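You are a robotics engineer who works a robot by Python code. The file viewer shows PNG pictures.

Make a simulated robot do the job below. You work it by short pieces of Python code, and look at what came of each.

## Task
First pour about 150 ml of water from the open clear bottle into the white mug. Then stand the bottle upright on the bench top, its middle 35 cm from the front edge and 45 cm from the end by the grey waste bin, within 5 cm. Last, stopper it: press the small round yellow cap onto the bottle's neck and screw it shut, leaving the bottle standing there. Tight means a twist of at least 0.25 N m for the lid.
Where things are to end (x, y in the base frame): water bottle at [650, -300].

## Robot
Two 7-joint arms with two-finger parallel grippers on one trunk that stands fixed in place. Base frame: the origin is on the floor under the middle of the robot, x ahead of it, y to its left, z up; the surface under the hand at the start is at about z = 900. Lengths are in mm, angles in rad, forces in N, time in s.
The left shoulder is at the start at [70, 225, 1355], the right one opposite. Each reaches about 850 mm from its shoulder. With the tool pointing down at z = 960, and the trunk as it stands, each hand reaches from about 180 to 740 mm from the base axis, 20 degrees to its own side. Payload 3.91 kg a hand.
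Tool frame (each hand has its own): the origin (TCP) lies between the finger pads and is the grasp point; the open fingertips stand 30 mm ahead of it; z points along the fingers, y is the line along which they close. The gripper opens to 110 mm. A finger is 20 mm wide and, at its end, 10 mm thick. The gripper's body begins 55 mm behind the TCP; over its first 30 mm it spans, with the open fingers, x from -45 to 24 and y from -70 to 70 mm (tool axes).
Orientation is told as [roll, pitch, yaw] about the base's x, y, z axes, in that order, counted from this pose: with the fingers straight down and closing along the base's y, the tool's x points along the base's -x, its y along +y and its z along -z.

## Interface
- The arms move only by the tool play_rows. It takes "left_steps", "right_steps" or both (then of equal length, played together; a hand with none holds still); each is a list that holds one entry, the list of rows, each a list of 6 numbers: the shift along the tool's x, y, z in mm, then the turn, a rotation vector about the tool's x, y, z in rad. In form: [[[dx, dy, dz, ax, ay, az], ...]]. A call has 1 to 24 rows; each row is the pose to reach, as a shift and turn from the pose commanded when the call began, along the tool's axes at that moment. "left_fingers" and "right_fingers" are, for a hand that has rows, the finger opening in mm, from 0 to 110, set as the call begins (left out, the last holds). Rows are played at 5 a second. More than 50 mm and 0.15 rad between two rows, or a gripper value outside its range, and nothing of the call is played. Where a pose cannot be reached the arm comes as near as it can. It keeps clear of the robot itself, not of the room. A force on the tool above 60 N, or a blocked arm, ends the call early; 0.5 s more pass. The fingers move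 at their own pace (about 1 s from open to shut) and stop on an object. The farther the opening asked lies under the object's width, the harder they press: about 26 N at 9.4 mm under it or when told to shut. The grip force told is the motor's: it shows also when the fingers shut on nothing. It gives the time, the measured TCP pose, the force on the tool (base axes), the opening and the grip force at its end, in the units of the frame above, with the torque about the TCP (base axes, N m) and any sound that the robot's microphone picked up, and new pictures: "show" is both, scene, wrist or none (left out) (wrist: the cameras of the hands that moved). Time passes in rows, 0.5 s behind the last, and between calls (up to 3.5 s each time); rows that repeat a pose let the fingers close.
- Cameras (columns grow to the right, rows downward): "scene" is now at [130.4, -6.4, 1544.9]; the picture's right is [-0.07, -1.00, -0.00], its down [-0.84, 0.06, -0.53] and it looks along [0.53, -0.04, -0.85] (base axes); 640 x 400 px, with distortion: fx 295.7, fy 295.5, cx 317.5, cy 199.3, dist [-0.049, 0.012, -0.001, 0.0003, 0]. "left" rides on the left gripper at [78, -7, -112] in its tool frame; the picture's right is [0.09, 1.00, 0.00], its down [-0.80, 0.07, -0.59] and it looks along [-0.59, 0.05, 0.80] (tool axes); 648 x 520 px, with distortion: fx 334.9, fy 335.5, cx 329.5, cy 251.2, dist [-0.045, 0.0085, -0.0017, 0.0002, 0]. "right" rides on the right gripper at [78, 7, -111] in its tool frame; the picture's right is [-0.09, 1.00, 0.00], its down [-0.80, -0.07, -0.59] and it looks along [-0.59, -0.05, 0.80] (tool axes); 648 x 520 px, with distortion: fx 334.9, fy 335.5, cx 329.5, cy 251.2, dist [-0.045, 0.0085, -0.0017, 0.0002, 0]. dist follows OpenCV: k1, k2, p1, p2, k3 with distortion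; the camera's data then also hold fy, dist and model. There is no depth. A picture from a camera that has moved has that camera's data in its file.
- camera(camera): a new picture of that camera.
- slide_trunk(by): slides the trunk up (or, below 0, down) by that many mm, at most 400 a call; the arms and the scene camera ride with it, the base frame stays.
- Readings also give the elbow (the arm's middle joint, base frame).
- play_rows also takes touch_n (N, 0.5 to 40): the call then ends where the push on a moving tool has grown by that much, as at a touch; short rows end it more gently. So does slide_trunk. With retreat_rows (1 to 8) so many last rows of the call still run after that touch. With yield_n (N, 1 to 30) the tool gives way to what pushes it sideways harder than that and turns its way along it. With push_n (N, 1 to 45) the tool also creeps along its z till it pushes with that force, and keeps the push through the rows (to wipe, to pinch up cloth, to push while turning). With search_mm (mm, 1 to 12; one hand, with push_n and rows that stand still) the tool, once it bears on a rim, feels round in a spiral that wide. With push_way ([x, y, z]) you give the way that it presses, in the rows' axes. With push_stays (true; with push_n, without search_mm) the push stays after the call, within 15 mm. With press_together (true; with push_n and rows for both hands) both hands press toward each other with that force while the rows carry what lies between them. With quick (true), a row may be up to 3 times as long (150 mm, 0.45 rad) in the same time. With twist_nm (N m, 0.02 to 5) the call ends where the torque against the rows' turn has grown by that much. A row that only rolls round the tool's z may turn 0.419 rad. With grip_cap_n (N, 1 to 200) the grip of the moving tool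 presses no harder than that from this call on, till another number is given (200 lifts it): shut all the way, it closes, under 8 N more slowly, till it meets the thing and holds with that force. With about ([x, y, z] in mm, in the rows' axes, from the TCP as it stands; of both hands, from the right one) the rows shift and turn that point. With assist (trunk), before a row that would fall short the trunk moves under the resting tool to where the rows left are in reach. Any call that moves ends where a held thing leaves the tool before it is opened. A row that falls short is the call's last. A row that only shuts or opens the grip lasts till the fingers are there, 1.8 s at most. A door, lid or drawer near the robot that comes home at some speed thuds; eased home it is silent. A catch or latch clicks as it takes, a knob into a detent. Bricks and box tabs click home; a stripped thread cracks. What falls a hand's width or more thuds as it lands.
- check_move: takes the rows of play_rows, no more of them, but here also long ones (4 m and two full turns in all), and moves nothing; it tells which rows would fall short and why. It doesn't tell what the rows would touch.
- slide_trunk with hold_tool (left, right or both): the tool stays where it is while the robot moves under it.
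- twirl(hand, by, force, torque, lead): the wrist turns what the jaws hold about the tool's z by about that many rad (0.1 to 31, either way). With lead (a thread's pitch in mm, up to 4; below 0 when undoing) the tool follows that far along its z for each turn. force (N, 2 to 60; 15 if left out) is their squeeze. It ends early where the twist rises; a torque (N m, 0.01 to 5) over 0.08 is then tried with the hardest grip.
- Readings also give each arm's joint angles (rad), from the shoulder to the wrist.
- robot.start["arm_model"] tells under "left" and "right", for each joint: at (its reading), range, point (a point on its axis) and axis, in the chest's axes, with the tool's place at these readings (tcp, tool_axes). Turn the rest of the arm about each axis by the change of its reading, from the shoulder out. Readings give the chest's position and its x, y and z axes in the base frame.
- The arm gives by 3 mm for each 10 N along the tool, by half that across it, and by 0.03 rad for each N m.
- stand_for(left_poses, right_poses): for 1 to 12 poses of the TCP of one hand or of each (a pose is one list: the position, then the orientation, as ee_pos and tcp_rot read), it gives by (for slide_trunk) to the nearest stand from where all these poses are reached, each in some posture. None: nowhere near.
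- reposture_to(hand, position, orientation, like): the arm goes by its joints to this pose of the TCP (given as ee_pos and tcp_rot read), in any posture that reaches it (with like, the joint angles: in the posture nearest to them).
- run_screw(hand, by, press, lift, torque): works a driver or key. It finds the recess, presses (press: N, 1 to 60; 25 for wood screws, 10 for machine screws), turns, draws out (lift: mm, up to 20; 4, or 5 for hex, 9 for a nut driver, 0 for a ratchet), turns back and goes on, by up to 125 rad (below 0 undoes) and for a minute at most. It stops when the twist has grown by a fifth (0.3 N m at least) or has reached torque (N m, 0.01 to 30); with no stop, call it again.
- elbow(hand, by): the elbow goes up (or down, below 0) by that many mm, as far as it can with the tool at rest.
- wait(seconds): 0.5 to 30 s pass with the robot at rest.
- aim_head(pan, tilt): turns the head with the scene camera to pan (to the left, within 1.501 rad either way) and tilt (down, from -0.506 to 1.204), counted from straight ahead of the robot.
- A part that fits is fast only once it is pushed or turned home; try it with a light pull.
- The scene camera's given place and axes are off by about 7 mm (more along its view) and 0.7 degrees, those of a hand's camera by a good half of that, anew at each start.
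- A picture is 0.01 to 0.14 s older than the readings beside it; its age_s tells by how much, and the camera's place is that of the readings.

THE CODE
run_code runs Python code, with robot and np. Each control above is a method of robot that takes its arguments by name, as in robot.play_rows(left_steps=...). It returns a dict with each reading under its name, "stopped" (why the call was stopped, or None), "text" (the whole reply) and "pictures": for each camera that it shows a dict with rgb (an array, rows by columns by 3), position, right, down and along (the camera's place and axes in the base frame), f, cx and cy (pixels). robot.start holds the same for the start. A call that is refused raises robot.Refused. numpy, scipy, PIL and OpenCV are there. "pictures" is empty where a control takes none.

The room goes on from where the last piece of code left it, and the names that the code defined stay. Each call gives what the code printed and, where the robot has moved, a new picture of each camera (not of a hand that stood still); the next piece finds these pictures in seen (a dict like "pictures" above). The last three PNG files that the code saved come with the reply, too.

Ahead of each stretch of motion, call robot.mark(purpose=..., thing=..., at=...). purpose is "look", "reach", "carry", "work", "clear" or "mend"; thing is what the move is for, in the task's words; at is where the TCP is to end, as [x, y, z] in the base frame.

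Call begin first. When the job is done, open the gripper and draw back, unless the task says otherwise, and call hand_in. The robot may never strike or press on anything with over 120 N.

Request:
begin()

```text
The code runs in /workdir/runs/start0.
t: 0.0
left_ee_pos: [530.5, 148.7, 1261.1]
left_tcp_rot: [-0.001, 0.001, 0.0]
left_wrist_force: [0.2, 0.2, 0.5]
left_torque: [0.0, 0.0, 0.0]
left_opening: 110.2
left_grasp_force: 0.1
left_joint angles: [2.264, 0.419, -2.07, 1.478, -1.461, 0.632, 2.505]
left_elbow: [291.7, 328.4, 1524.7]
right_ee_pos: [509.0, -355.5, 1290.7]
right_tcp_rot: [0.003, -0.001, -0.001]
right_wrist_force: [0.2, -1.0, 0.1]
right_torque: [-0.02, -0.01, 0.03]
right_opening: 109.9
right_grasp_force: 0.0
right_joint angles: [-0.496, 2.519, 0.471, 1.522, -1.339, 0.806, 2.091]
right_elbow: [205.6, -392.7, 1565.6]
trunk travel left (down, up): [-850.0, 90.0]
chest position: [6.1, -1.6, 1355.7]
chest axes: [[1.0, 0.0, -0.0044], [0.0, 1.0, 0.0008], [0.0044, -0.0008, 1.0]]
head pan, tilt: [-0.072, 1.004]
at 0 s; pictures: scene, right, left
```

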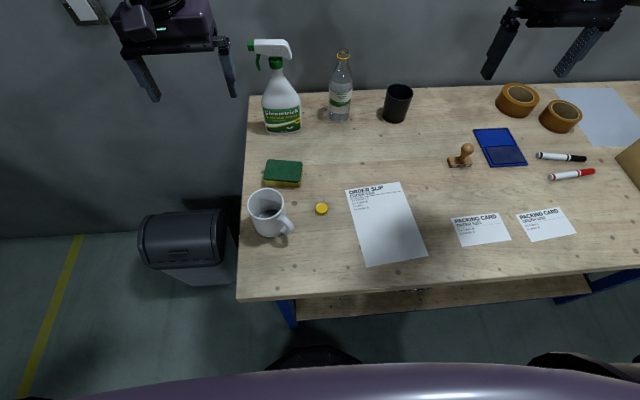

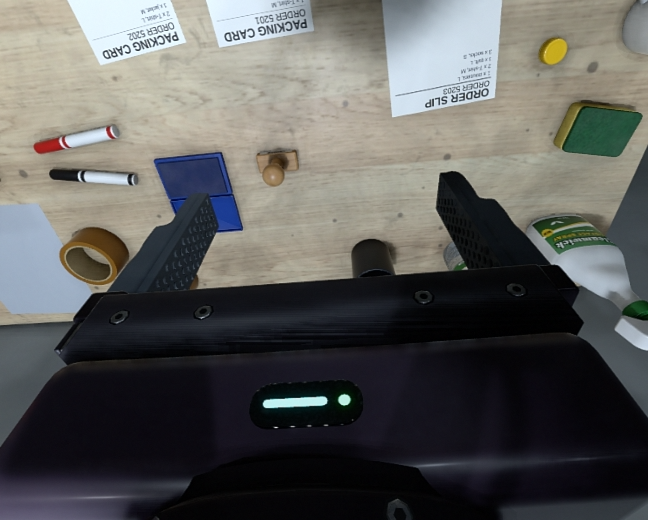

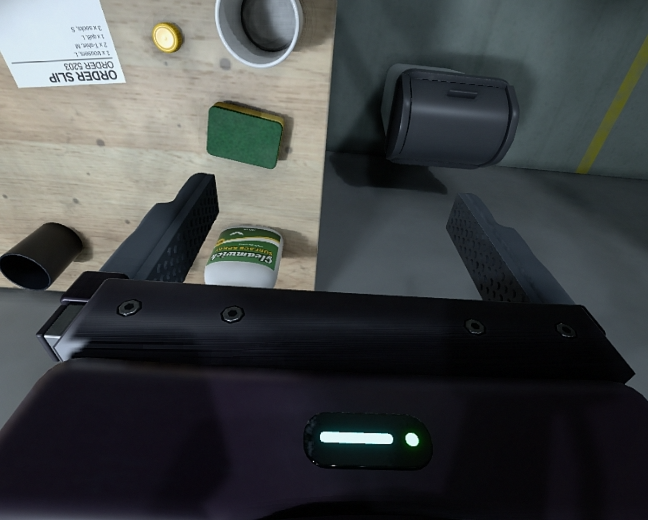

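```python
import numpy as np, cv2, json
from PIL import Image
S=robot.start
print(S.keys())
for k,v in S['pictures'].items():
    print(k,{a:(b if a!='rgb' else b.shape) for a,b in v.items()})
print(json.dumps(S['arm_model'],default=lambda o:o.tolist() if hasattr(o,'tolist') else str(o)))
def crop(p,x0,y0,x1,y1,s,name):
    im=p['rgb'][y0:y1,x0:x1]
    im=cv2.resize(im,None,fx=s,fy=s,interpolation=cv2.INTER_CUBIC)
    Image.fromarray(im).save(name)
P0=S['pictures']
crop(P0['scene'],230,30,430,260,5,'a.png')
crop(P0['scene'],310,40,370,130,12,'b.png')
crop(P0['left'],130,0,340,180,5,'c.png')
```

```text
dict_keys(['stopped', 'text', 't', 'left_ee_pos', 'left_tcp_rot', 'left_wrist_force', 'left_torque', 'left_opening', 'left_grasp_force', 'left_joint angles', 'left_elbow', 'right_ee_pos', 'right_tcp_rot', 'right_wrist_force', 'right_torque', 'right_opening', 'right_grasp_force', 'right_joint angles', 'right_elbow', 'trunk travel left (down, up)', 'chest position', 'chest axes', 'head pan, tilt', 'pictures', 'arm_model'])
scene {'position': array([ 130.4,   -6.4, 1544.9]), 'right': array([-7.170e-02, -9.974e-01, -4.000e-04]), 'down': array([-0.8433,  0.0608, -0.534 ]), 'along': array([ 0.5326, -0.0379, -0.8455]), 'f': 295.7, 'cx': 317.5, 'cy': 199.3, 'fy': 295.5, 'dist': array([-0.049 ,  0.012 , -0.001 ,  0.0003,  0.    ]), 'model': 'radial', 'age_s': 0.115, 'rgb': (400, 640, 3)}
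right {'position': array([ 431.6, -349.4, 1403. ]), 'right': array([0.0867, 0.9963, 0.0014]), 'down': array([ 0.8016, -0.0705,  0.5938]), 'along': array([ 0.5917, -0.0504, -0.8046]), 'f': 334.9, 'cx': 329.5, 'cy': 251.2, 'fy': 335.5, 'dist': array([-0.045 ,  0.0085, -0.0017,  0.0002,  0.    ]), 'model': 'radial', 'age_s': 0.104, 'rgb': (520, 648, 3)}
left {'position': array([ 452.4,  141.6, 1372.6]), 'right': array([-0.0883,  0.9961,  0.001 ]), 'down': array([0.8015, 0.0704, 0.5939]), 'along': array([ 0.5915,  0.0532, -0.8045]), 'f': 334.9, 'cx': 329.5, 'cy': 251.2, 'fy': 335.5, 'dist': array([-0.045 ,  0.0085, -0.0017,  0.0002,  0.    ]), 'model': 'radial', 'age_s': 0.09, 'rgb': (520, 648, 3)}
{"left": {"at": [2.26317, 0.41958, -2.06979, 1.47829, -1.46154, 0.63233, 2.50455], "range": [[-1.15192, 2.96706], [-0.40143, 2.56563], [-2.56563, 2.56563], [0.03491, 2.51327], [-1.46608, 1.46608], [-2.00713, 2.00713], [-3.00197, 3.00197]], "point": [[64.1, 156.0, 0.4], [64.1, 226.0, 0.3], [127.1, 262.7, 53.0], [285.8, 332.3, 173.3], [482.2, 125.1, 161.8], [518.3, 151.4, 101.5], [518.7, 151.3, 46.5]], "axis": [[0.0, -1.0, 0.0008], [-0.6417, 0.0006, 0.767], [-0.7005, -0.4078, -0.5857], [0.4139, 0.4364, -0.7989], [-0.6438, -0.4801, -0.5959], [-0.5946, 0.804, -0.0054], [-0.0081, 0.0007, 1.0]], "slides": [false, false, false, false, false, false, false], "tcp": [519.8, 151.2, -88.5], "tool_axes": [[-1.0, 0.0002, -0.0081], [0.0002, 1.0, -0.0007], [0.0081, -0.0007, -1.0]]}, "right": {"at": [-0.49515, 2.51816, 0.47159, 1.52245, -1.33937, 0.80617, 2.09056], "range": [[-1.15192, 2.96706], [-0.40143, 2.56563], [-2.56563, 2.56563], [0.03491, 2.51327], [-1.46608, 1.46608], [-2.00713, 2.00713], [-3.00197, 3.00197]], "point": [[64.1, -154.0, 0.6], [64.1, -224.0, 0.6], [98.5, -276.5, 65.1], [197.1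, -391.6, 211.9], [468.4, -306.7, 183.2], [495.7, -353.7, 131.5], [496.1, -353.7, 76.5]], "axis": [[0.0, -1.0, 0.0008], [-0.8819, 0.0004, 0.4714], [0.3827, -0.5833, 0.7165], [-0.1555, 0.7238, 0.6723], [0.3383, -0.6004, 0.7246], [0.8677, 0.497, 0.0067], [0.008, -0.0005, -1.0]], "slides": [false, false, false, false, false, false, false], "tcp": [497.2, -353.8, -58.5], "tool_axes": [[-1.0, -0.0004, -0.008], [-0.0004, 1.0, -0.0005], [0.008, -0.0005, -1.0]]}}
at 0 s; pictures: a.png, b.png, c.png
```

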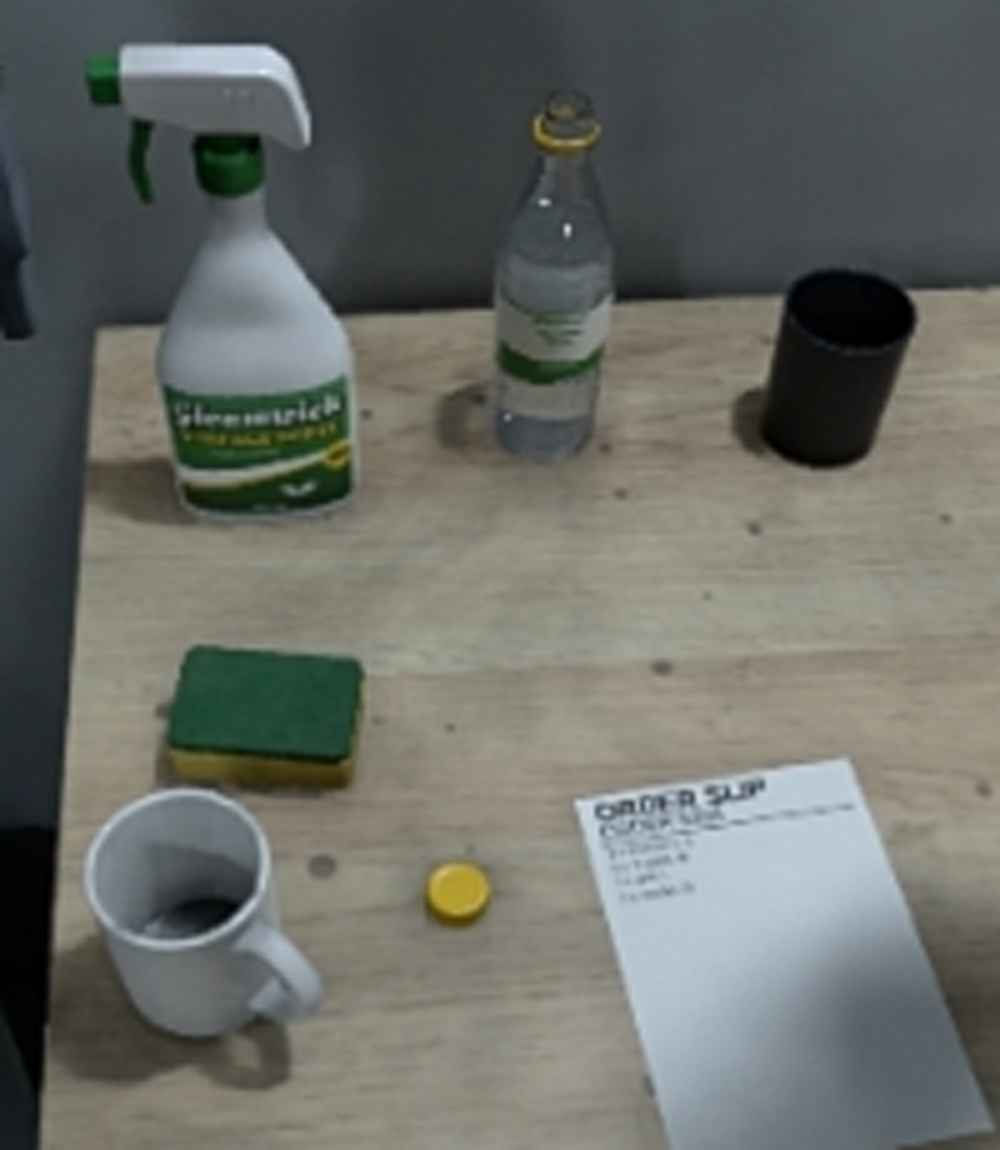

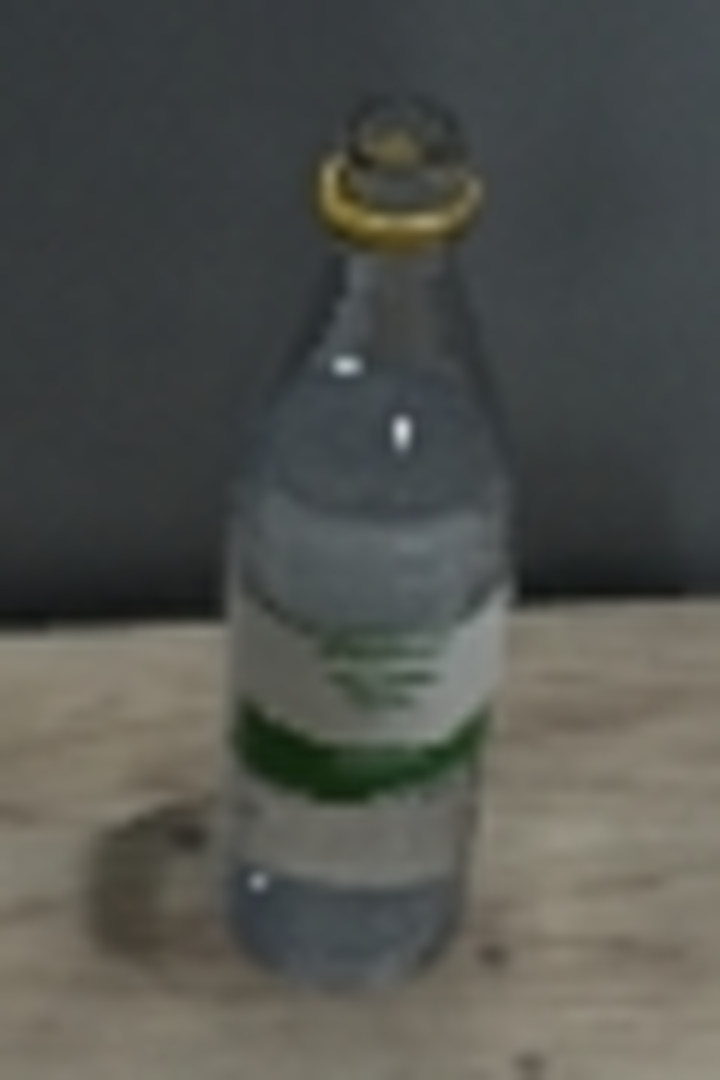

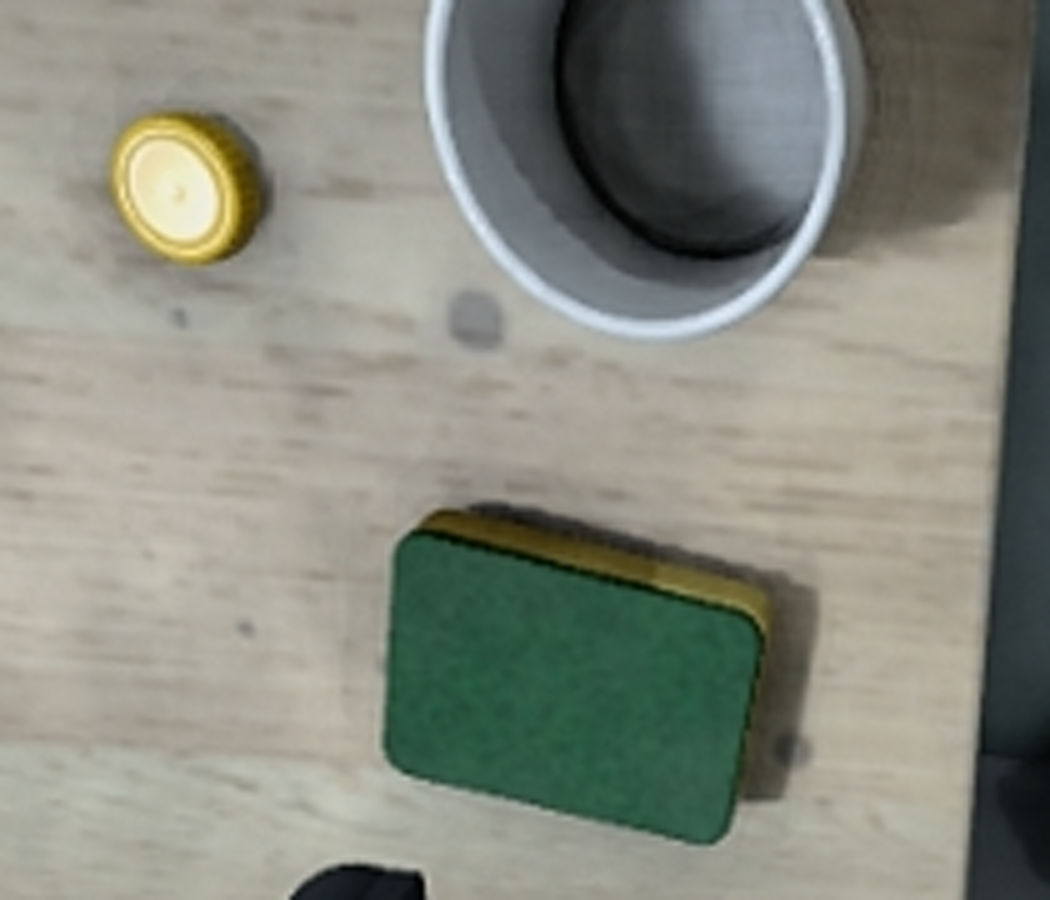

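```python
from scipy.spatial.transform import Rotation as Rot
from scipy.optimize import least_squares
np.set_printoptions(precision=2,suppress=True,linewidth=160)
def KK(p): return np.array([[p['f'],0,p['cx']],[0,p['fy'],p['cy']],[0,0,1.]])
def RR(p): return np.array([p['right'],p['down'],p['along']]).T
def ray(p,u,v):
    n=cv2.undistortPointsIter(np.array([[[u,v]]],float),KK(p),np.array(p['dist'],float),None,None,(3,100,1e-9))[0,0]
    d=RR(p)@np.array([n[0],n[1],1.]); return np.array(p['position'],float),d/np.linalg.norm(d)
def onz(p,u,v,z):
    o,d=ray(p,u,v); return o+d*(z-o[2])/d[2]
def proj(p,X):
    X=np.atleast_2d(np.array(X,float)); c=(X-p['position'])@RR(p)
    uv,_=cv2.projectPoints(c,np.zeros(3),np.zeros(3),KK(p),np.array(p['dist'],float)); return uv[:,0]
def tri(obs):
    A=np.zeros((3,3));b=np.zeros(3)
    for p,u,v in obs:
        o,d=ray(p,u,v);M=np.eye(3)-np.outer(d,d);A+=M;b+=M@o
    X=np.linalg.solve(A,b)
    return X,[proj(p,X)[0]-[u,v] for p,u,v in obs]
def cz(x0,y0,s,u,v): return (x0+(u+.5)/s-.5,y0+(v+.5)/s-.5)
sc,L,R=P0['scene'],P0['left'],P0['right']
crop(R,370,0,648,300,4,'a.png')
crop(L,0,0,340,300,3,'b.png')
crop(sc,340,70,640,280,4,'c.png')
print('cap',tri([(sc,*cz(230,30,5,458,890)),(L,*cz(130,0,5,176,190)),(R,555,50)]))
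print('knot',tri([(sc,*cz(230,30,5,321,866)),(L,*cz(130,0,5,476,319)),(R,592.5,67)]))
print('slip corner',tri([(sc,*cz(230,30,5,574,801)),(L,125.5,82.5),(R,495.5,97.5)]))
print('slip corner2',tri([(sc,*cz(230,30,5,848,759)),(L,17.5,88),(R,392,117)]))
for z in (900,):
  for n,(u,v) in dict(bottlebase_front=cz(310,40,12,345,992),corner_fl=(236,299),corner_bl=cz(230,30,5,98,327),front=(640,266),back=(500,84)).items(): print(n,onz(sc,u,v,z))
```

```text
cap (array([500.92, -50.24, 904.71]), [array([3.26, 2.37]), array([2.62, 3.84]), array([5.27, 1.54])])
knot (array([526.5 ,  17.25, 892.53]), [array([3.62, 2.62]), array([2.76, 4.56]), array([5.9 , 0.93])])
slip corner (array([ 556.69, -115.57,  896.38]), [array([2.9 , 1.99]), array([2.41, 3.2 ]), array([4.21, 1.22])])
slip corner2 (array([ 572.17, -264.43,  898.91]), [array([2.43, 1.77]), array([1.64, 2.41]), array([3.5 , 1.64])])
bottlebase_front [ 813.95 -119.81  900.  ]
corner_fl [296.75 157.13 900.  ]
corner_bl [965.8  163.54 900.  ]
front [ 296.44 -776.13  900.  ]
back [ 969.43 -711.13  900.  ]
at 0 s; pictures: a.png, b.png, c.png
```

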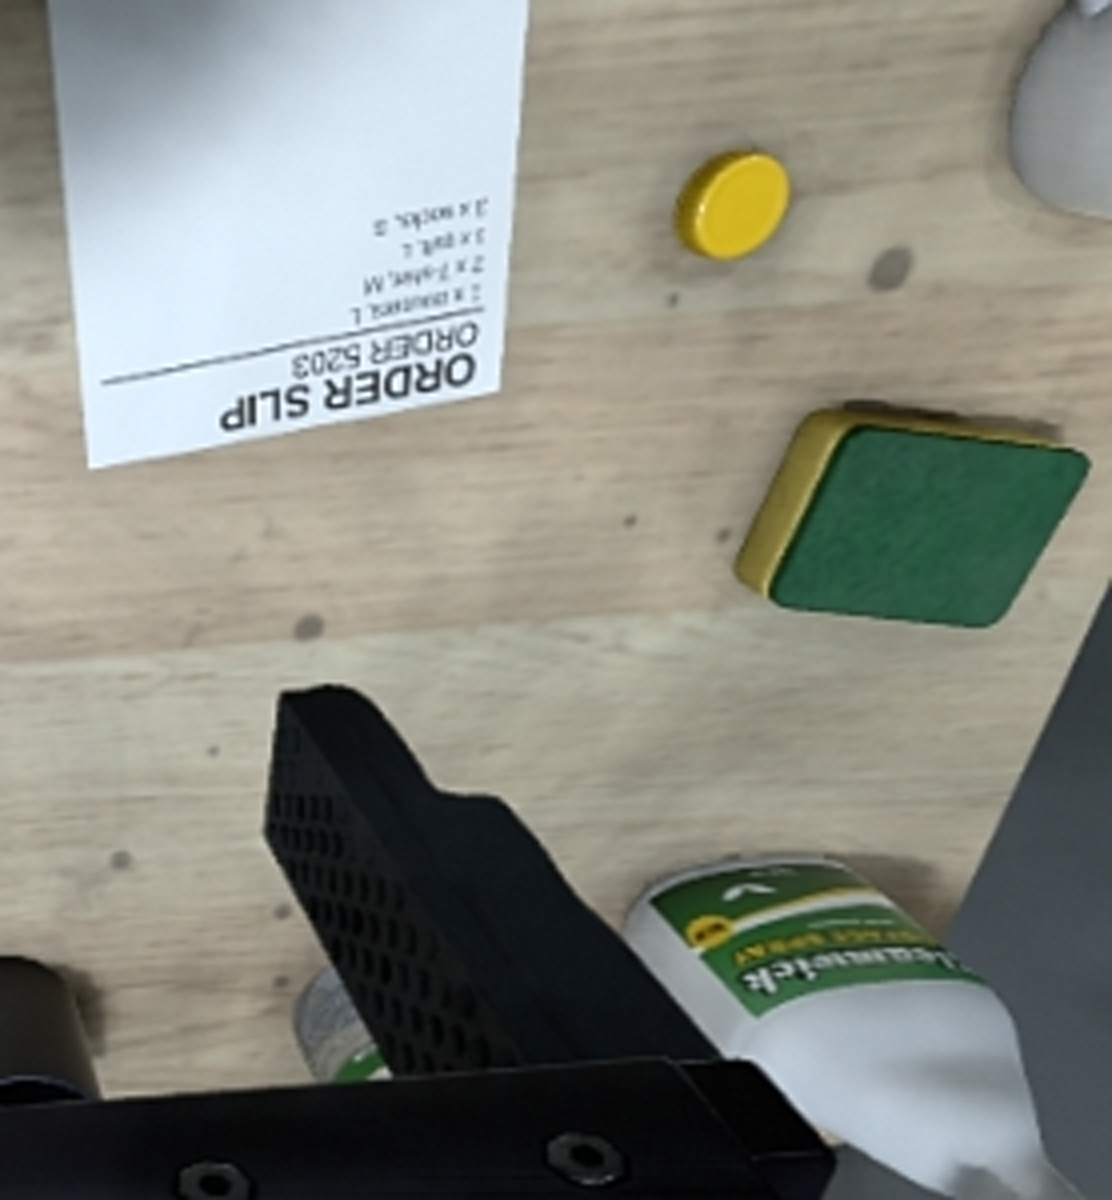

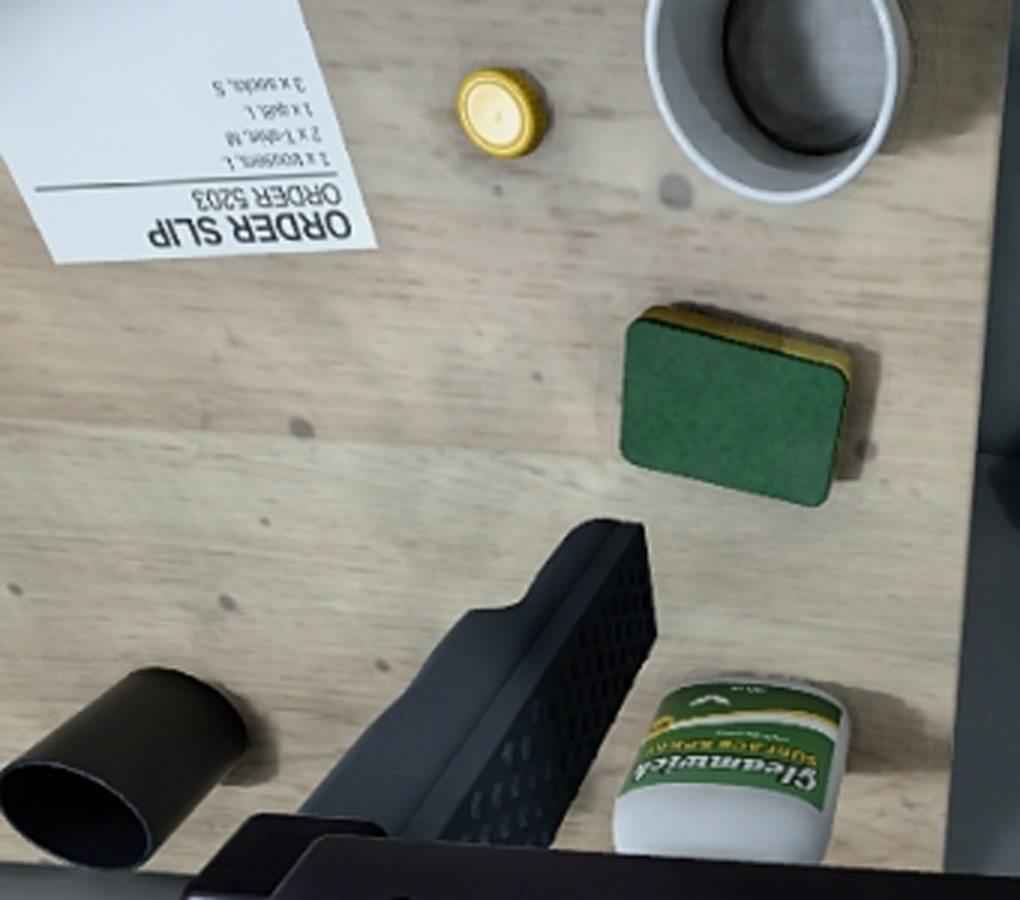

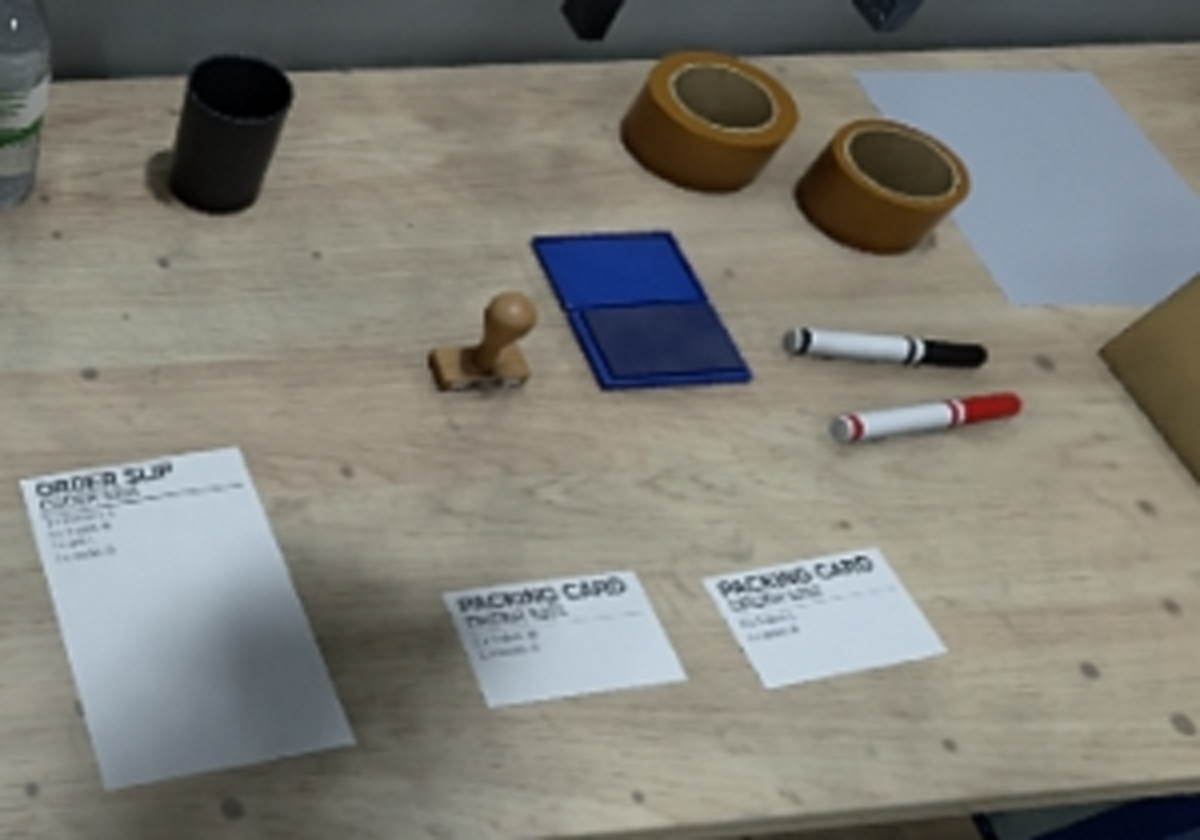

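```python
def avgpic(cam,n=6):
    ps=[robot.camera(camera=cam)['pictures'][cam] for _ in range(n)]
    p=dict(ps[-1]); p['rgb']=np.clip(np.mean([q['rgb'].astype(float) for q in ps],0)+.5,0,255).astype(np.uint8); return p
r=robot.camera(camera='scene'); print(r['text'], r.keys())
sc=avgpic('scene');L=avgpic('left');R=avgpic('right')
def ortho(p,x0,x1,y0,y1,z,res=1.):
    xs=np.arange(x1,x0,-res);ys=np.arange(y1,y0,-res)
    X,Y=np.meshgrid(xs,ys,indexing='ij')
    uv=proj(p,np.c_[X.ravel(),Y.ravel(),np.full(X.size,z)]).reshape(X.shape+(2,)).astype(np.float32)
    return cv2.remap(p['rgb'],uv[...,0],uv[...,1],cv2.INTER_CUBIC)
o=[ortho(p,280,1000,-800,200,900) for p in (sc,L,R)]
for a,n in zip(o,'abc'): Image.fromarray(a).save(n+'.png')
```

```text
taken dict_keys(['stopped', 'text', 'taken', 'pictures'])
at 0 s; pictures: a.png, b.png, c.png
```

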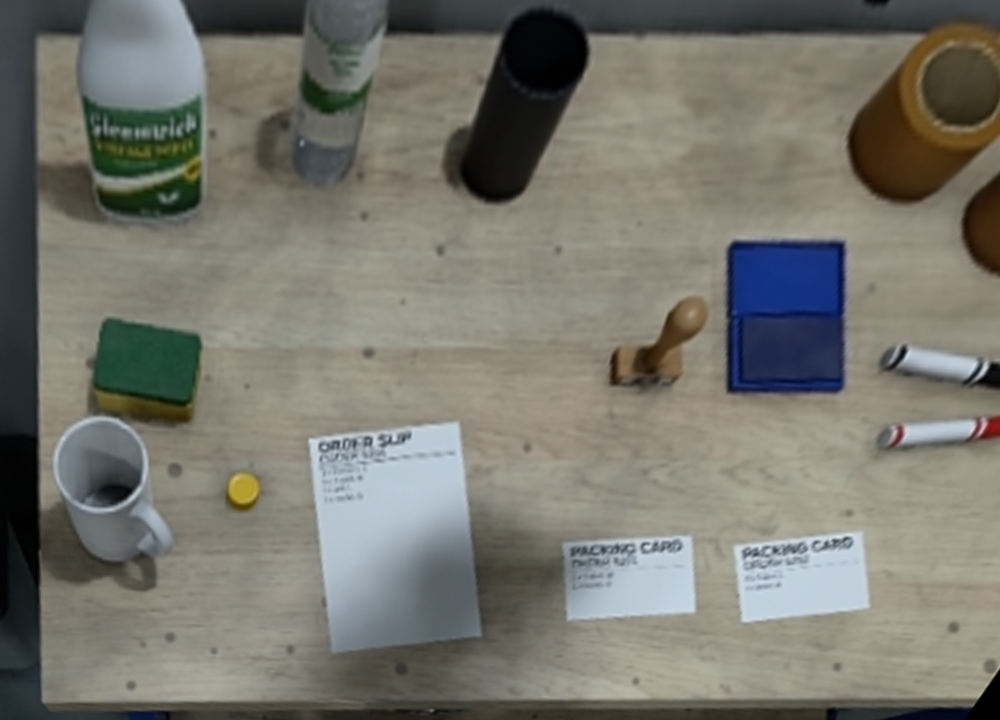

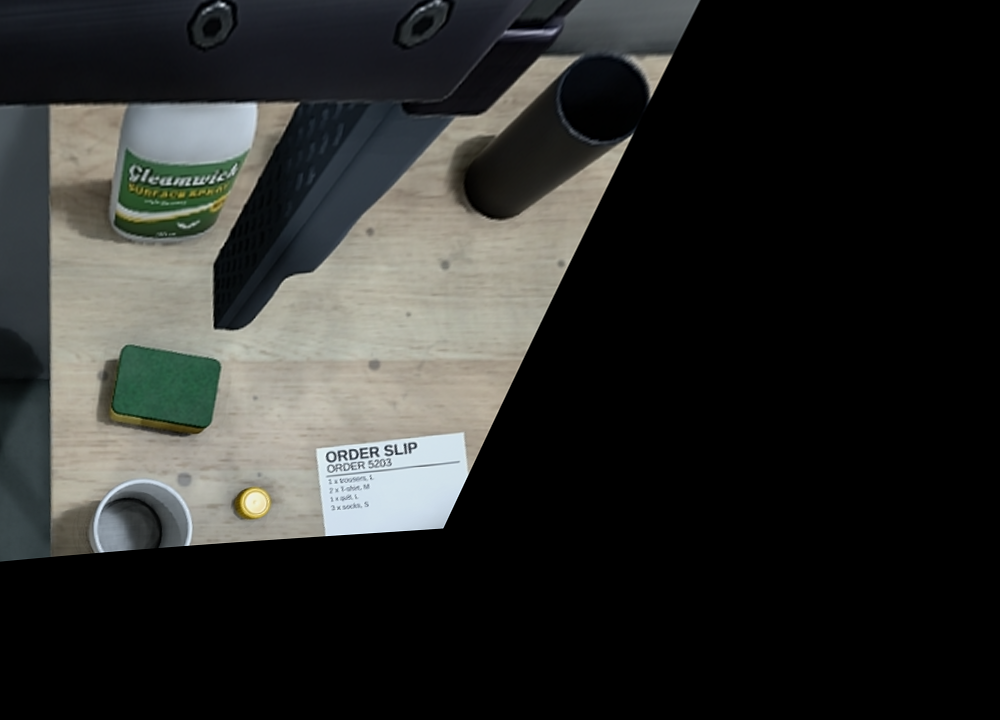

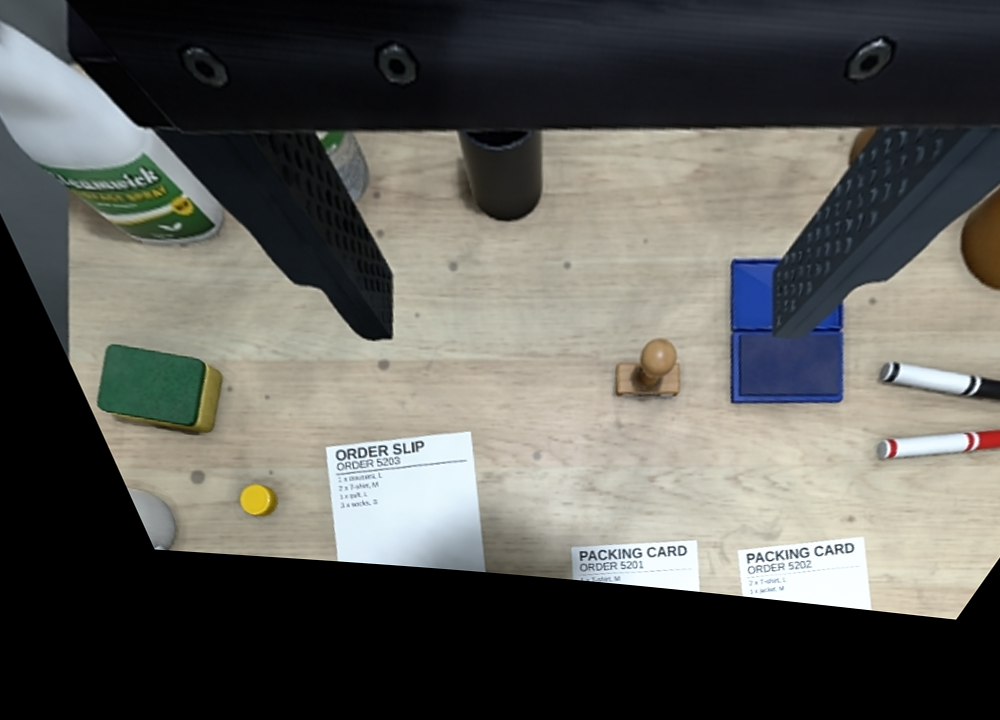

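```python
def o2w(u,v): return np.array([1000-v,200-u,900.])
marks={ # scene,left,right in ortho px
'k1':[(175,469),(184,479),(198,477)],'k2':[(368,353),(374,365),(383,365)],'k3':[(440,250),(445,265),(453,266)],
'k4':[(364,216),(370,231),(380,233)],'k5':[(558,249),(561,264),(567,265)],'k6':[(403,302),(408,314),(418,315)],
'k7':[(247,386),(254,397),(267,397)],'k8':[(527,447),None,(537,456)],'k9':[(871,288),None,(872,301)],'k10':[(848,512),None,(851,519)],
'c1':[(308,438),(316,449),(326,447)],'c2':[(459,421),(464,433),(470,432)],'c3':[(562,542),None,(571,547)],'c4':[(692,535),None,(696,541)],'c5':[(734,545),None,(738,550)],'c6':[(862,531),None,(864,537)]}
g=[cv2.GaussianBlur(cv2.cvtColor(a,cv2.COLOR_RGB2GRAY).astype(np.float32),(0,0),s) for a,s in zip(o,(0.6,1.3,1.3))]
def match(gs,gt,ps,pt,h=11,sr=4):
    T=gs[ps[1]-h:ps[1]+h+1,ps[0]-h:ps[0]+h+1]; W=gt[pt[1]-h-sr:pt[1]+h+sr+1,pt[0]-h-sr:pt[0]+h+sr+1]
    m=cv2.matchTemplate(W,T,cv2.TM_CCOEFF_NORMED); j,i=np.unravel_index(m.argmax(),m.shape)
    if not(0<i<2*sr and 0<j<2*sr): return None,0
    dx=.5*(m[j,i-1]-m[j,i+1])/(m[j,i-1]-2*m[j,i]+m[j,i+1]); dy=.5*(m[j-1,i]-m[j+1,i])/(m[j-1,i]-2*m[j,i]+m[j+1,i])
    return (pt[0]+i-sr+dx,pt[1]+j-sr+dy),m.max()
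cams=[sc,L,R]; obs=[]
for k,v in marks.items():
    e=[(0,proj(sc,o2w(*v[0]))[0])]
    for c in (1,2):
        if v[c]:
            q,s=match(g[0],g[c],v[0],v[c],h=9)
            if q and s>.7: e.append((c,proj(cams[c],o2w(*q))[0]))
    if len(e)>1: obs.append((k,o2w(*v[0]),e))
print([(k,len(e)) for k,_,e in obs])
def adj(p,d):
    q=dict(p); Rm=RR(p); Rn=Rm@Rot.from_rotvec(d[3:]).as_matrix()
    q['position']=np.array(p['position'])+Rm@d[:3]; q['right'],q['down'],q['along']=Rn.T; return q
# edges: sample subpixel in ortho pictures
def edge_x(gi,v,u0,w=8):
    pr=gi[v-2:v+3,u0-w:u0+w+1].mean(0); d=np.abs(np.gradient(pr)); i=d.argmax(); s=slice(max(i-2,0),i+3); return u0-w+(np.arange(len(d))[s]*d[s]).sum()/d[s].sum()
def edge_y(gi,u,v0,w=5): return edge_x(gi.T,u,v0,w)
Ledge=[(0,proj(sc,o2w(edge_x(g[0],v,39),v))[0]) for v in (60,120,260,330,400,620,680)]+[(1,proj(L,o2w(edge_x(g[1],v,50),v))[0]) for v in (120,260,320,420,470)]+[(2,proj(R,o2w(edge_x(g[2],v,69),v))[0]) for v in (250,300)]
Fedge=[(0,proj(sc,o2w(u,edge_y(g[0],u,701,4)))[0]) for u in (80,200,350,550,700,900)]
print([onz(cams[c],*uv,900)[1].round(1) for c,uv in Ledge],[onz(cams[c],*uv,900)[0].round(1) for c,uv in Fedge])
def res(x,useedge=True):
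    cs=[adj(cams[i],x[6*i:6*i+6]) for i in range(3)]; z=x[18]; r=[]
    for n,(k,X0,e) in enumerate(obs):
        X=[*x[21+2*n:23+2*n],z]
        for c,uv in e: r+=list((proj(cs[c],X)[0]-uv)/.3)
    for c,uv in Ledge: r.append((onz(cs[c],*uv,z)[1]-x[19])/.8)
    for c,uv in Fedge: r.append((onz(cs[c],*uv,z)[0]-x[20])/1.5)
    r+=list(x[:6]/[4,4,6,.007,.007,.007])+list(x[6:12]/[2.5,2.5,3.5,.004,.004,.004])+list(x[12:18]/[2.5,2.5,3.5,.004,.004,.004])+[(z-900)/3]
    if useedge: r+=[(x[19]-150)/2,(x[20]-300)/2]
    return np.array(r)
x0=np.r_[np.zeros(18),900,150,300,np.concatenate([X[:2] for _,X,_ in obs])]
for ue in (False,True):
    s=least_squares(res,x0,args=(ue,),loss='soft_l1',x_scale='jac',f_scale=2); 
    print(ue,s.cost,s.x[18:21]); 
    for i in range(3): print(s.x[6*i:6*i+3],np.degrees(s.x[6*i+3:6*i+6]))
CAL=dict(scene=s.x[:6],left=s.x[6:12],right=s.x[12:18])
MK={k:np.r_[s.x[21+2*n:23+2*n],s.x[18]] for n,(k,_,_) in enumerate(obs)}
print(MK)
```

```text
[('k1', 3), ('k2', 3), ('k3', 3), ('k4', 2), ('k5', 2), ('k6', 3), ('k7', 3), ('k8', 2), ('k9', 2), ('k10', 2), ('c1', 3), ('c2', 3), ('c3', 2), ('c4', 2), ('c5', 2), ('c6', 2)]
[np.float64(164.1), np.float64(164.1), np.float64(162.2), np.float64(162.9), np.float64(161.8), np.float64(160.2), np.float64(159.3), np.float64(150.9), np.float64(150.1), np.float64(149.9), np.float64(149.8), np.float64(149.2), np.float64(131.9), np.float64(132.0)] [np.float64(298.2), np.float64(298.3), np.float64(299.6), np.float64(300.8), np.float64(301.0), np.float64(301.6)]
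False 9.829375306024069 [898.51 149.23 295.1 ]
[3.4  1.85 9.78] [-0.41  0.44  0.09]
[ 0.06 -0.13  1.46] [-0.12 -0.12  0.15]
[ 1.14  1.6  -8.86] [0.01 0.29 0.24]
True 10.997896796801324 [898.12 149.49 298.02]
[ 2.94  0.35 12.34] [-0.38  0.43  0.1 ]
[-0.09  0.89  3.42] [-0.18 -0.1   0.15]
[ 2.06  2.56 -6.62] [-0.04  0.3   0.25]
{'k1': array([525.41,  15.68, 898.12]), 'k2': array([ 638.38, -174.3 ,  898.12]), 'k3': array([ 738.99, -245.48,  898.12]), 'k4': array([ 771.73, -170.9 ,  898.12]), 'k5': array([ 740.01, -361.7 ,  898.12]), 'k6': array([ 688.41, -208.98,  898.12]), 'k7': array([606.2 , -55.54, 898.12]), 'k8': array([ 546.45, -330.87,  898.12]), 'k9': array([ 701.29, -670.86,  898.12]), 'k10': array([ 481.69, -648.28,  898.12]), 'c1': array([ 555.35, -114.94,  898.12]), 'c2': array([ 571.36, -263.62,  898.12]), 'c3': array([ 453.22, -365.41,  898.12]), 'c4': array([ 459.56, -493.76,  898.12]), 'c5': array([ 449.7 , -535.03,  898.12]), 'c6': array([ 462.82, -662.25,  898.12])}
at 0 s; pictures: none, as the robot has not moved
```

```python
scc,Lc,Rc=adj(sc,CAL['scene']),adj(L,CAL['left']),adj(R,CAL['right'])
crop(sc,240,178,340,248,10,'a.png')
crop(sc,315,42,365,128,12,'b.png')
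crop(L,140,0,320,80,6,'c.png')
```

```text
at 0 s; pictures: a.png, b.png, c.png
```

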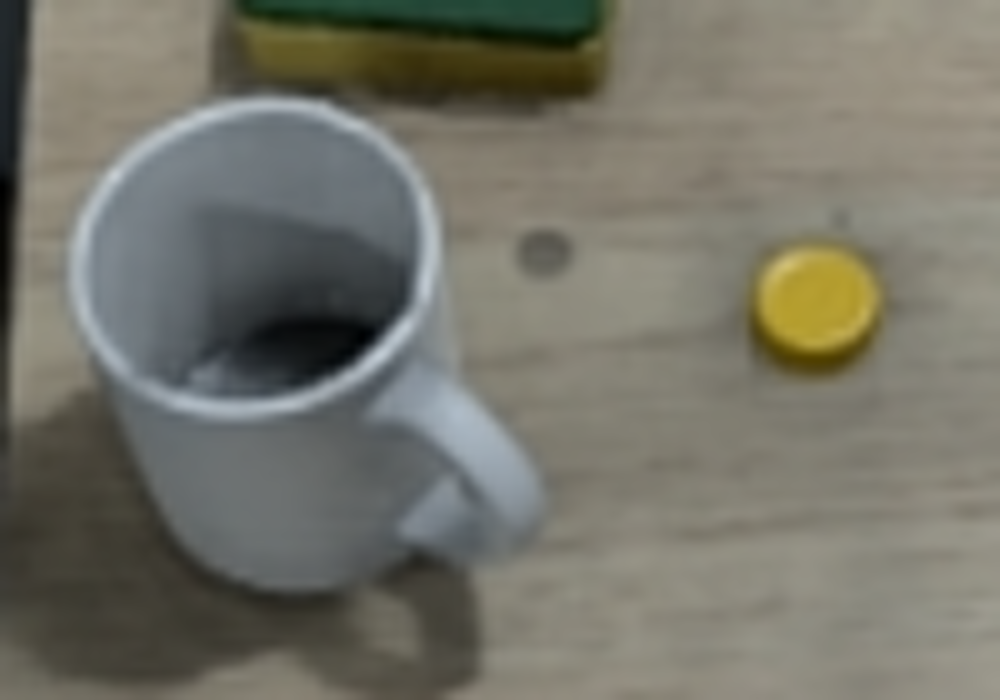

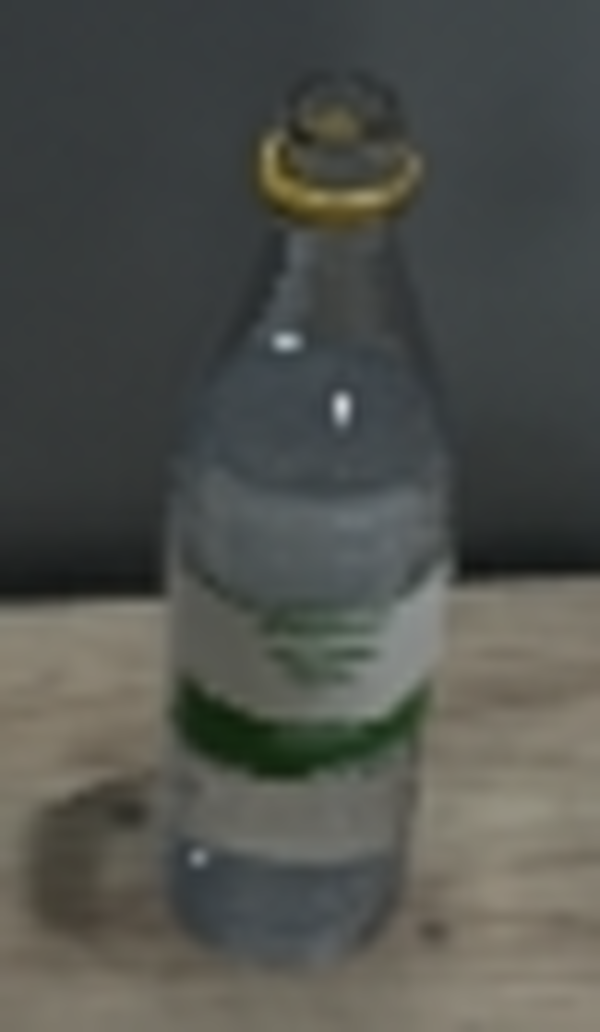

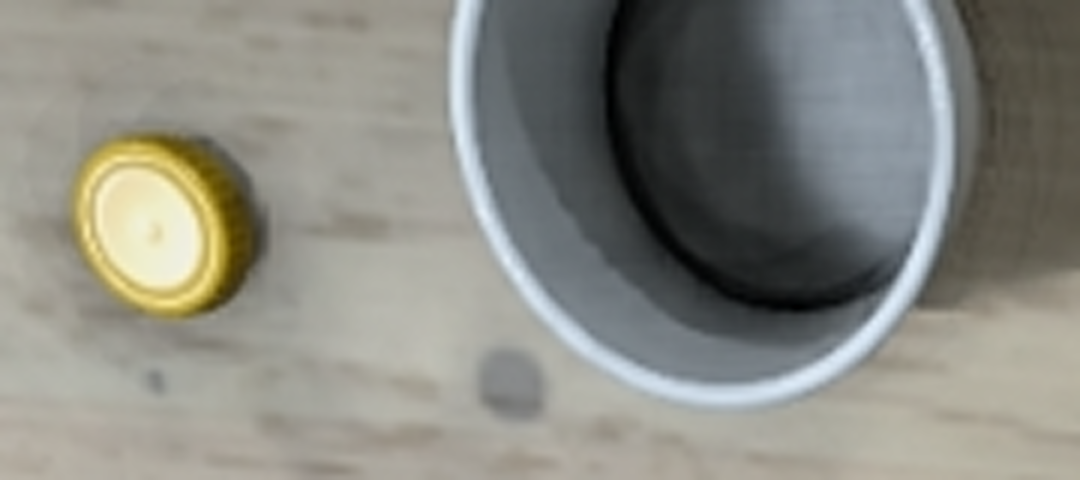

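```python
def fitcirc(ob,x0,fixz=None):
    def f(x):
        z=x[2] if fixz is None else fixz
        return [np.hypot(*(onz(p,u,v,z)[:2]-x[:2]))-x[3] for p,u,v in ob]+[0 if fixz is None else x[2]-fixz]
    s=least_squares(f,x0); return s.x,np.abs(s.fun).max()
ob=[(scc,*cz(240,178,10,*q)) for q in [(80,272),(120,175),(200,115),(275,102),(350,122),(410,180),(430,255),(400,330),(320,392),(230,408),(150,388),(95,335)]]
ob+=[(Lc,*cz(140,0,6,*q)) for q in [(461,70),(470,160),(510,260),(580,342),(660,385),(730,396),(810,376),(885,310),(930,215),(944,130),(930,50)]]
print('mug rim',fitcirc(ob,[470,80,990,40]))
print('mug base',fitcirc([(scc,*cz(240,178,10,*q)) for q in [(170,510),(210,560),(290,592),(350,582),(400,550)]],[470,80,898,40],900))
print('mug floor',fitcirc([(Lc,*cz(140,0,6,*q)) for q in [(612,40),(612,120),(650,225),(720,288),(800,308),(860,295)]],[470,80,898,40],905))
print('cap',tri([(scc,*cz(240,178,10,817,298)),(Lc,*cz(140,0,6,151,228)),(Rc,*cz(370,0,4,742,203))]))
ob=[(Lc,*cz(140,0,6,*q)) for q in [(74,205),(135,136),(160,315),(228,240),(95,275),(200,165)]]+[(scc,*cz(240,178,10,*q)) for q in [(756,298),(880,298),(817,245),(817,352)]]
print('cap circ',fitcirc(ob,[500,-50,910,15]))
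ob=[(scc,*cz(315,42,12,*q)) for q in [(168,880),(190,935),(280,968),(370,940),(405,880)]]+[(Rc,*cz(370,0,4,*q)) for q in [(293,1025),(305,990),(325,972)]]
b,_=fitcirc(ob,[845,-125,900,30],903);print('bottle base',b,_)
def heightat(p,u,v,xy):
    o,d=ray(p,u,v); t=((np.array(xy)-o[:2])@d[:2])/(d[:2]@d[:2]); return o+t*d
for n,q in dict(mouth=(345,110),ring=(340,170),water=(318,420)).items(): print(n,heightat(scc,*cz(315,42,12,*q),b[:2]))
for n,(a,c) in dict(mouth=((285,112),(404,112)),ring=((257,168),(424,168)),body=((175,560),(456,560))).items():
    print(n,np.linalg.norm(heightat(scc,*cz(315,42,12,*a),b[:2])-heightat(scc,*cz(315,42,12,*c),b[:2])))
for n,q in dict(labeltop=(305,615),labelbot=(290,778),waterfront=(310,500)).items(): print(n,heightat(scc,*cz(315,42,12,*q),b[:2]-31*np.array([.987,-.16])))
print('pen cup',onz(scc,393,117,898),'spray',onz(scc,301,130,898),onz(scc,266,133,898),'stamp',onz(scc,448,165,898),onz(scc,472,165,898))

AM=S['arm_model']
def fk(h,q,chest=None,full=False):
    m=AM[h]; Rm=np.eye(3); t=np.zeros(3); pts=[]
    for i in range(7):
        a=np.array(m['axis'][i]);a=a/np.linalg.norm(a);p=np.array(m['point'][i])
        pts.append(Rm@p+t)
        Ri=Rot.from_rotvec(a*(q[i]-m['at'][i])).as_matrix()
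        t=t+Rm@(p-Ri@p); Rm=Rm@Ri
    P=Rm@np.array(m['tcp'])+t; T=Rm@np.array(m['tool_axes']).T
    c=np.array(S['chest position'] if chest is None else chest,float); C=np.array(S['chest axes']).T
    if full: return C@P+c,C@T,[C@p+c for p in pts]
    return C@P+c,C@T
for h in('left','right'): print(fk(h,S[h+'_joint angles']),S[h+'_ee_pos'])
D=np.diag([-1.,1,-1])
def rpy2R(r): return Rot.from_euler('xyz',r).as_matrix()@D
def R2rpy(Rm): return Rot.from_matrix(Rm@D).as_euler('xyz')
```

```text
mug rim (array([471.83,  74.44, 992.81,  37.76]), np.float64(1.0403119606090243))
mug base (array([468.66,  75.58, 900.  ,  33.54]), np.float64(0.6423143940904694))
mug floor (array([472.  ,  74.53, 905.  ,  33.37]), np.float64(0.2562580387589648))
cap (array([499.43, -49.83, 909.96]), [array([-0.14,  0.13]), array([-0.37, -0.52]), array([-0.14,  0.64])])
cap circ (array([500.06, -50.05, 908.88,  15.33]), np.float64(1.0250084380912394))
bottle base [ 827.54 -129.88  903.     30.54] 1.1619191287483694
mouth [ 827.59 -129.59 1112.25]
ring [ 827.6  -129.57 1098.81]
water [ 827.66 -129.22 1038.28]
mouth 24.62723898760121
ring 35.03480784919796
body 65.29647466141809
labeltop [ 797.01 -124.57 1009.58]
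labelbot [ 797.07 -124.21  962.79]
waterfront [ 797.17 -123.62 1040.03]
pen cup [ 812.73 -299.45  898.  ] spray [776.75 -13.19 898.  ] [772.29  90.52 898.  ] stamp [ 615.57 -412.09  898.  ] [ 610.92 -480.14  898.  ]
(array([ 525.75,  149.53, 1265.39]), array([[-1.  ,  0.  ,  0.01],
       [ 0.  ,  1.  ,  0.  ],
       [-0.01,  0.  , -1.  ]])) [530.5, 148.7, 1261.1]
(array([ 503.15, -355.48, 1294.44]), array([[-1.,  0.,  0.],
       [ 0.,  1., -0.],
       [-0., -0., -1.]])) [509.0, -355.5, 1290.7]
at 0 s; pictures: none, as the robot has not moved
```

```python
def side(yaw,pitch=0,roll=0):
    # tool z horizontal at yaw (deg), pitched down by pitch, camera (tool x) on top; roll about tool z
    y,p=np.radians([yaw,pitch]); z=np.array([np.cos(y)*np.cos(p),np.sin(y)*np.cos(p),-np.sin(p)])
    x=np.array([np.cos(y)*np.sin(p),np.sin(y)*np.sin(p),np.cos(p)]); Rm=np.c_[x,np.cross(z,x),z]
    return Rm@Rot.from_rotvec([0,0,np.radians(roll)]).as_matrix()
def ik(h,P,Rm,q0,chest=None,w=0.3):
    lo,hi=np.array(AM[h]['range']).T
    q0=np.clip(q0,lo+1e-3,hi-1e-3)
    def f(q):
        p,T=fk(h,q,chest); return np.r_[p-P,300*Rot.from_matrix(T@Rm.T).as_rotvec(),w*(q-q0)]
    s=least_squares(f,q0,bounds=(lo,hi)); return s.x,np.linalg.norm(s.fun[:3]),np.linalg.norm(s.fun[3:6])/300
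for h in('left','right'):
    lo,hi=np.array(AM[h]['range']).T
    s=least_squares(lambda q:[2000-np.linalg.norm(fk(h,q)[0]-fk(h,q,full=True)[2][1])],(lo+hi)/2,bounds=(lo,hi)); print(h,2000-s.fun,s.x)
def pose(P,Rm): return [float(a) for a in P]+[float(a) for a in R2rpy(Rm)]
for pit in (0,15,30):
  for nm,h,P,yaw in [('L grasp','left',[827.5,-130,990],-25),('L hold','left',[650,-300,990],-42),('R grasp','right',[827.5,-130,990],10),('R place','right',[650,-300,990],0)]:
    r=robot.stand_for(**{h+'_poses':[pose(P,side(yaw,pit))]}); print(pit,nm,r['text'])
print(robot.stand_for(right_poses=[pose([650,-300,1130],D),pose([500,-50,925],D)])['text'])
```

```text
left [851.25] [ 0.91  1.08  0.    0.12 -0.   -0.06 -0.  ]
right [851.31] [ 0.91  1.08 -0.    0.12  0.   -0.06  0.  ]
code7:19: UserWarning: Gimbal lock detected. Setting third angle to zero since it is not possible to uniquely determine all angles.
  r=robot.stand_for(**{h+'_poses':[pose(P,side(yaw,pit))]}); print(pit,nm,r['text'])
0 L grasp by: None
0 L hold by: -300.0
0 R grasp by: -300.0
0 R place by: -100.0
15 L grasp by: None
15 L hold by: -300.0
15 R grasp by: -300.0
15 R place by: 0.0
30 L grasp by: None
30 L hold by: -200.0
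30 R grasp by: -200.0
30 R place by: 0.0
by: 0.0
at 0 s; pictures: scene
```

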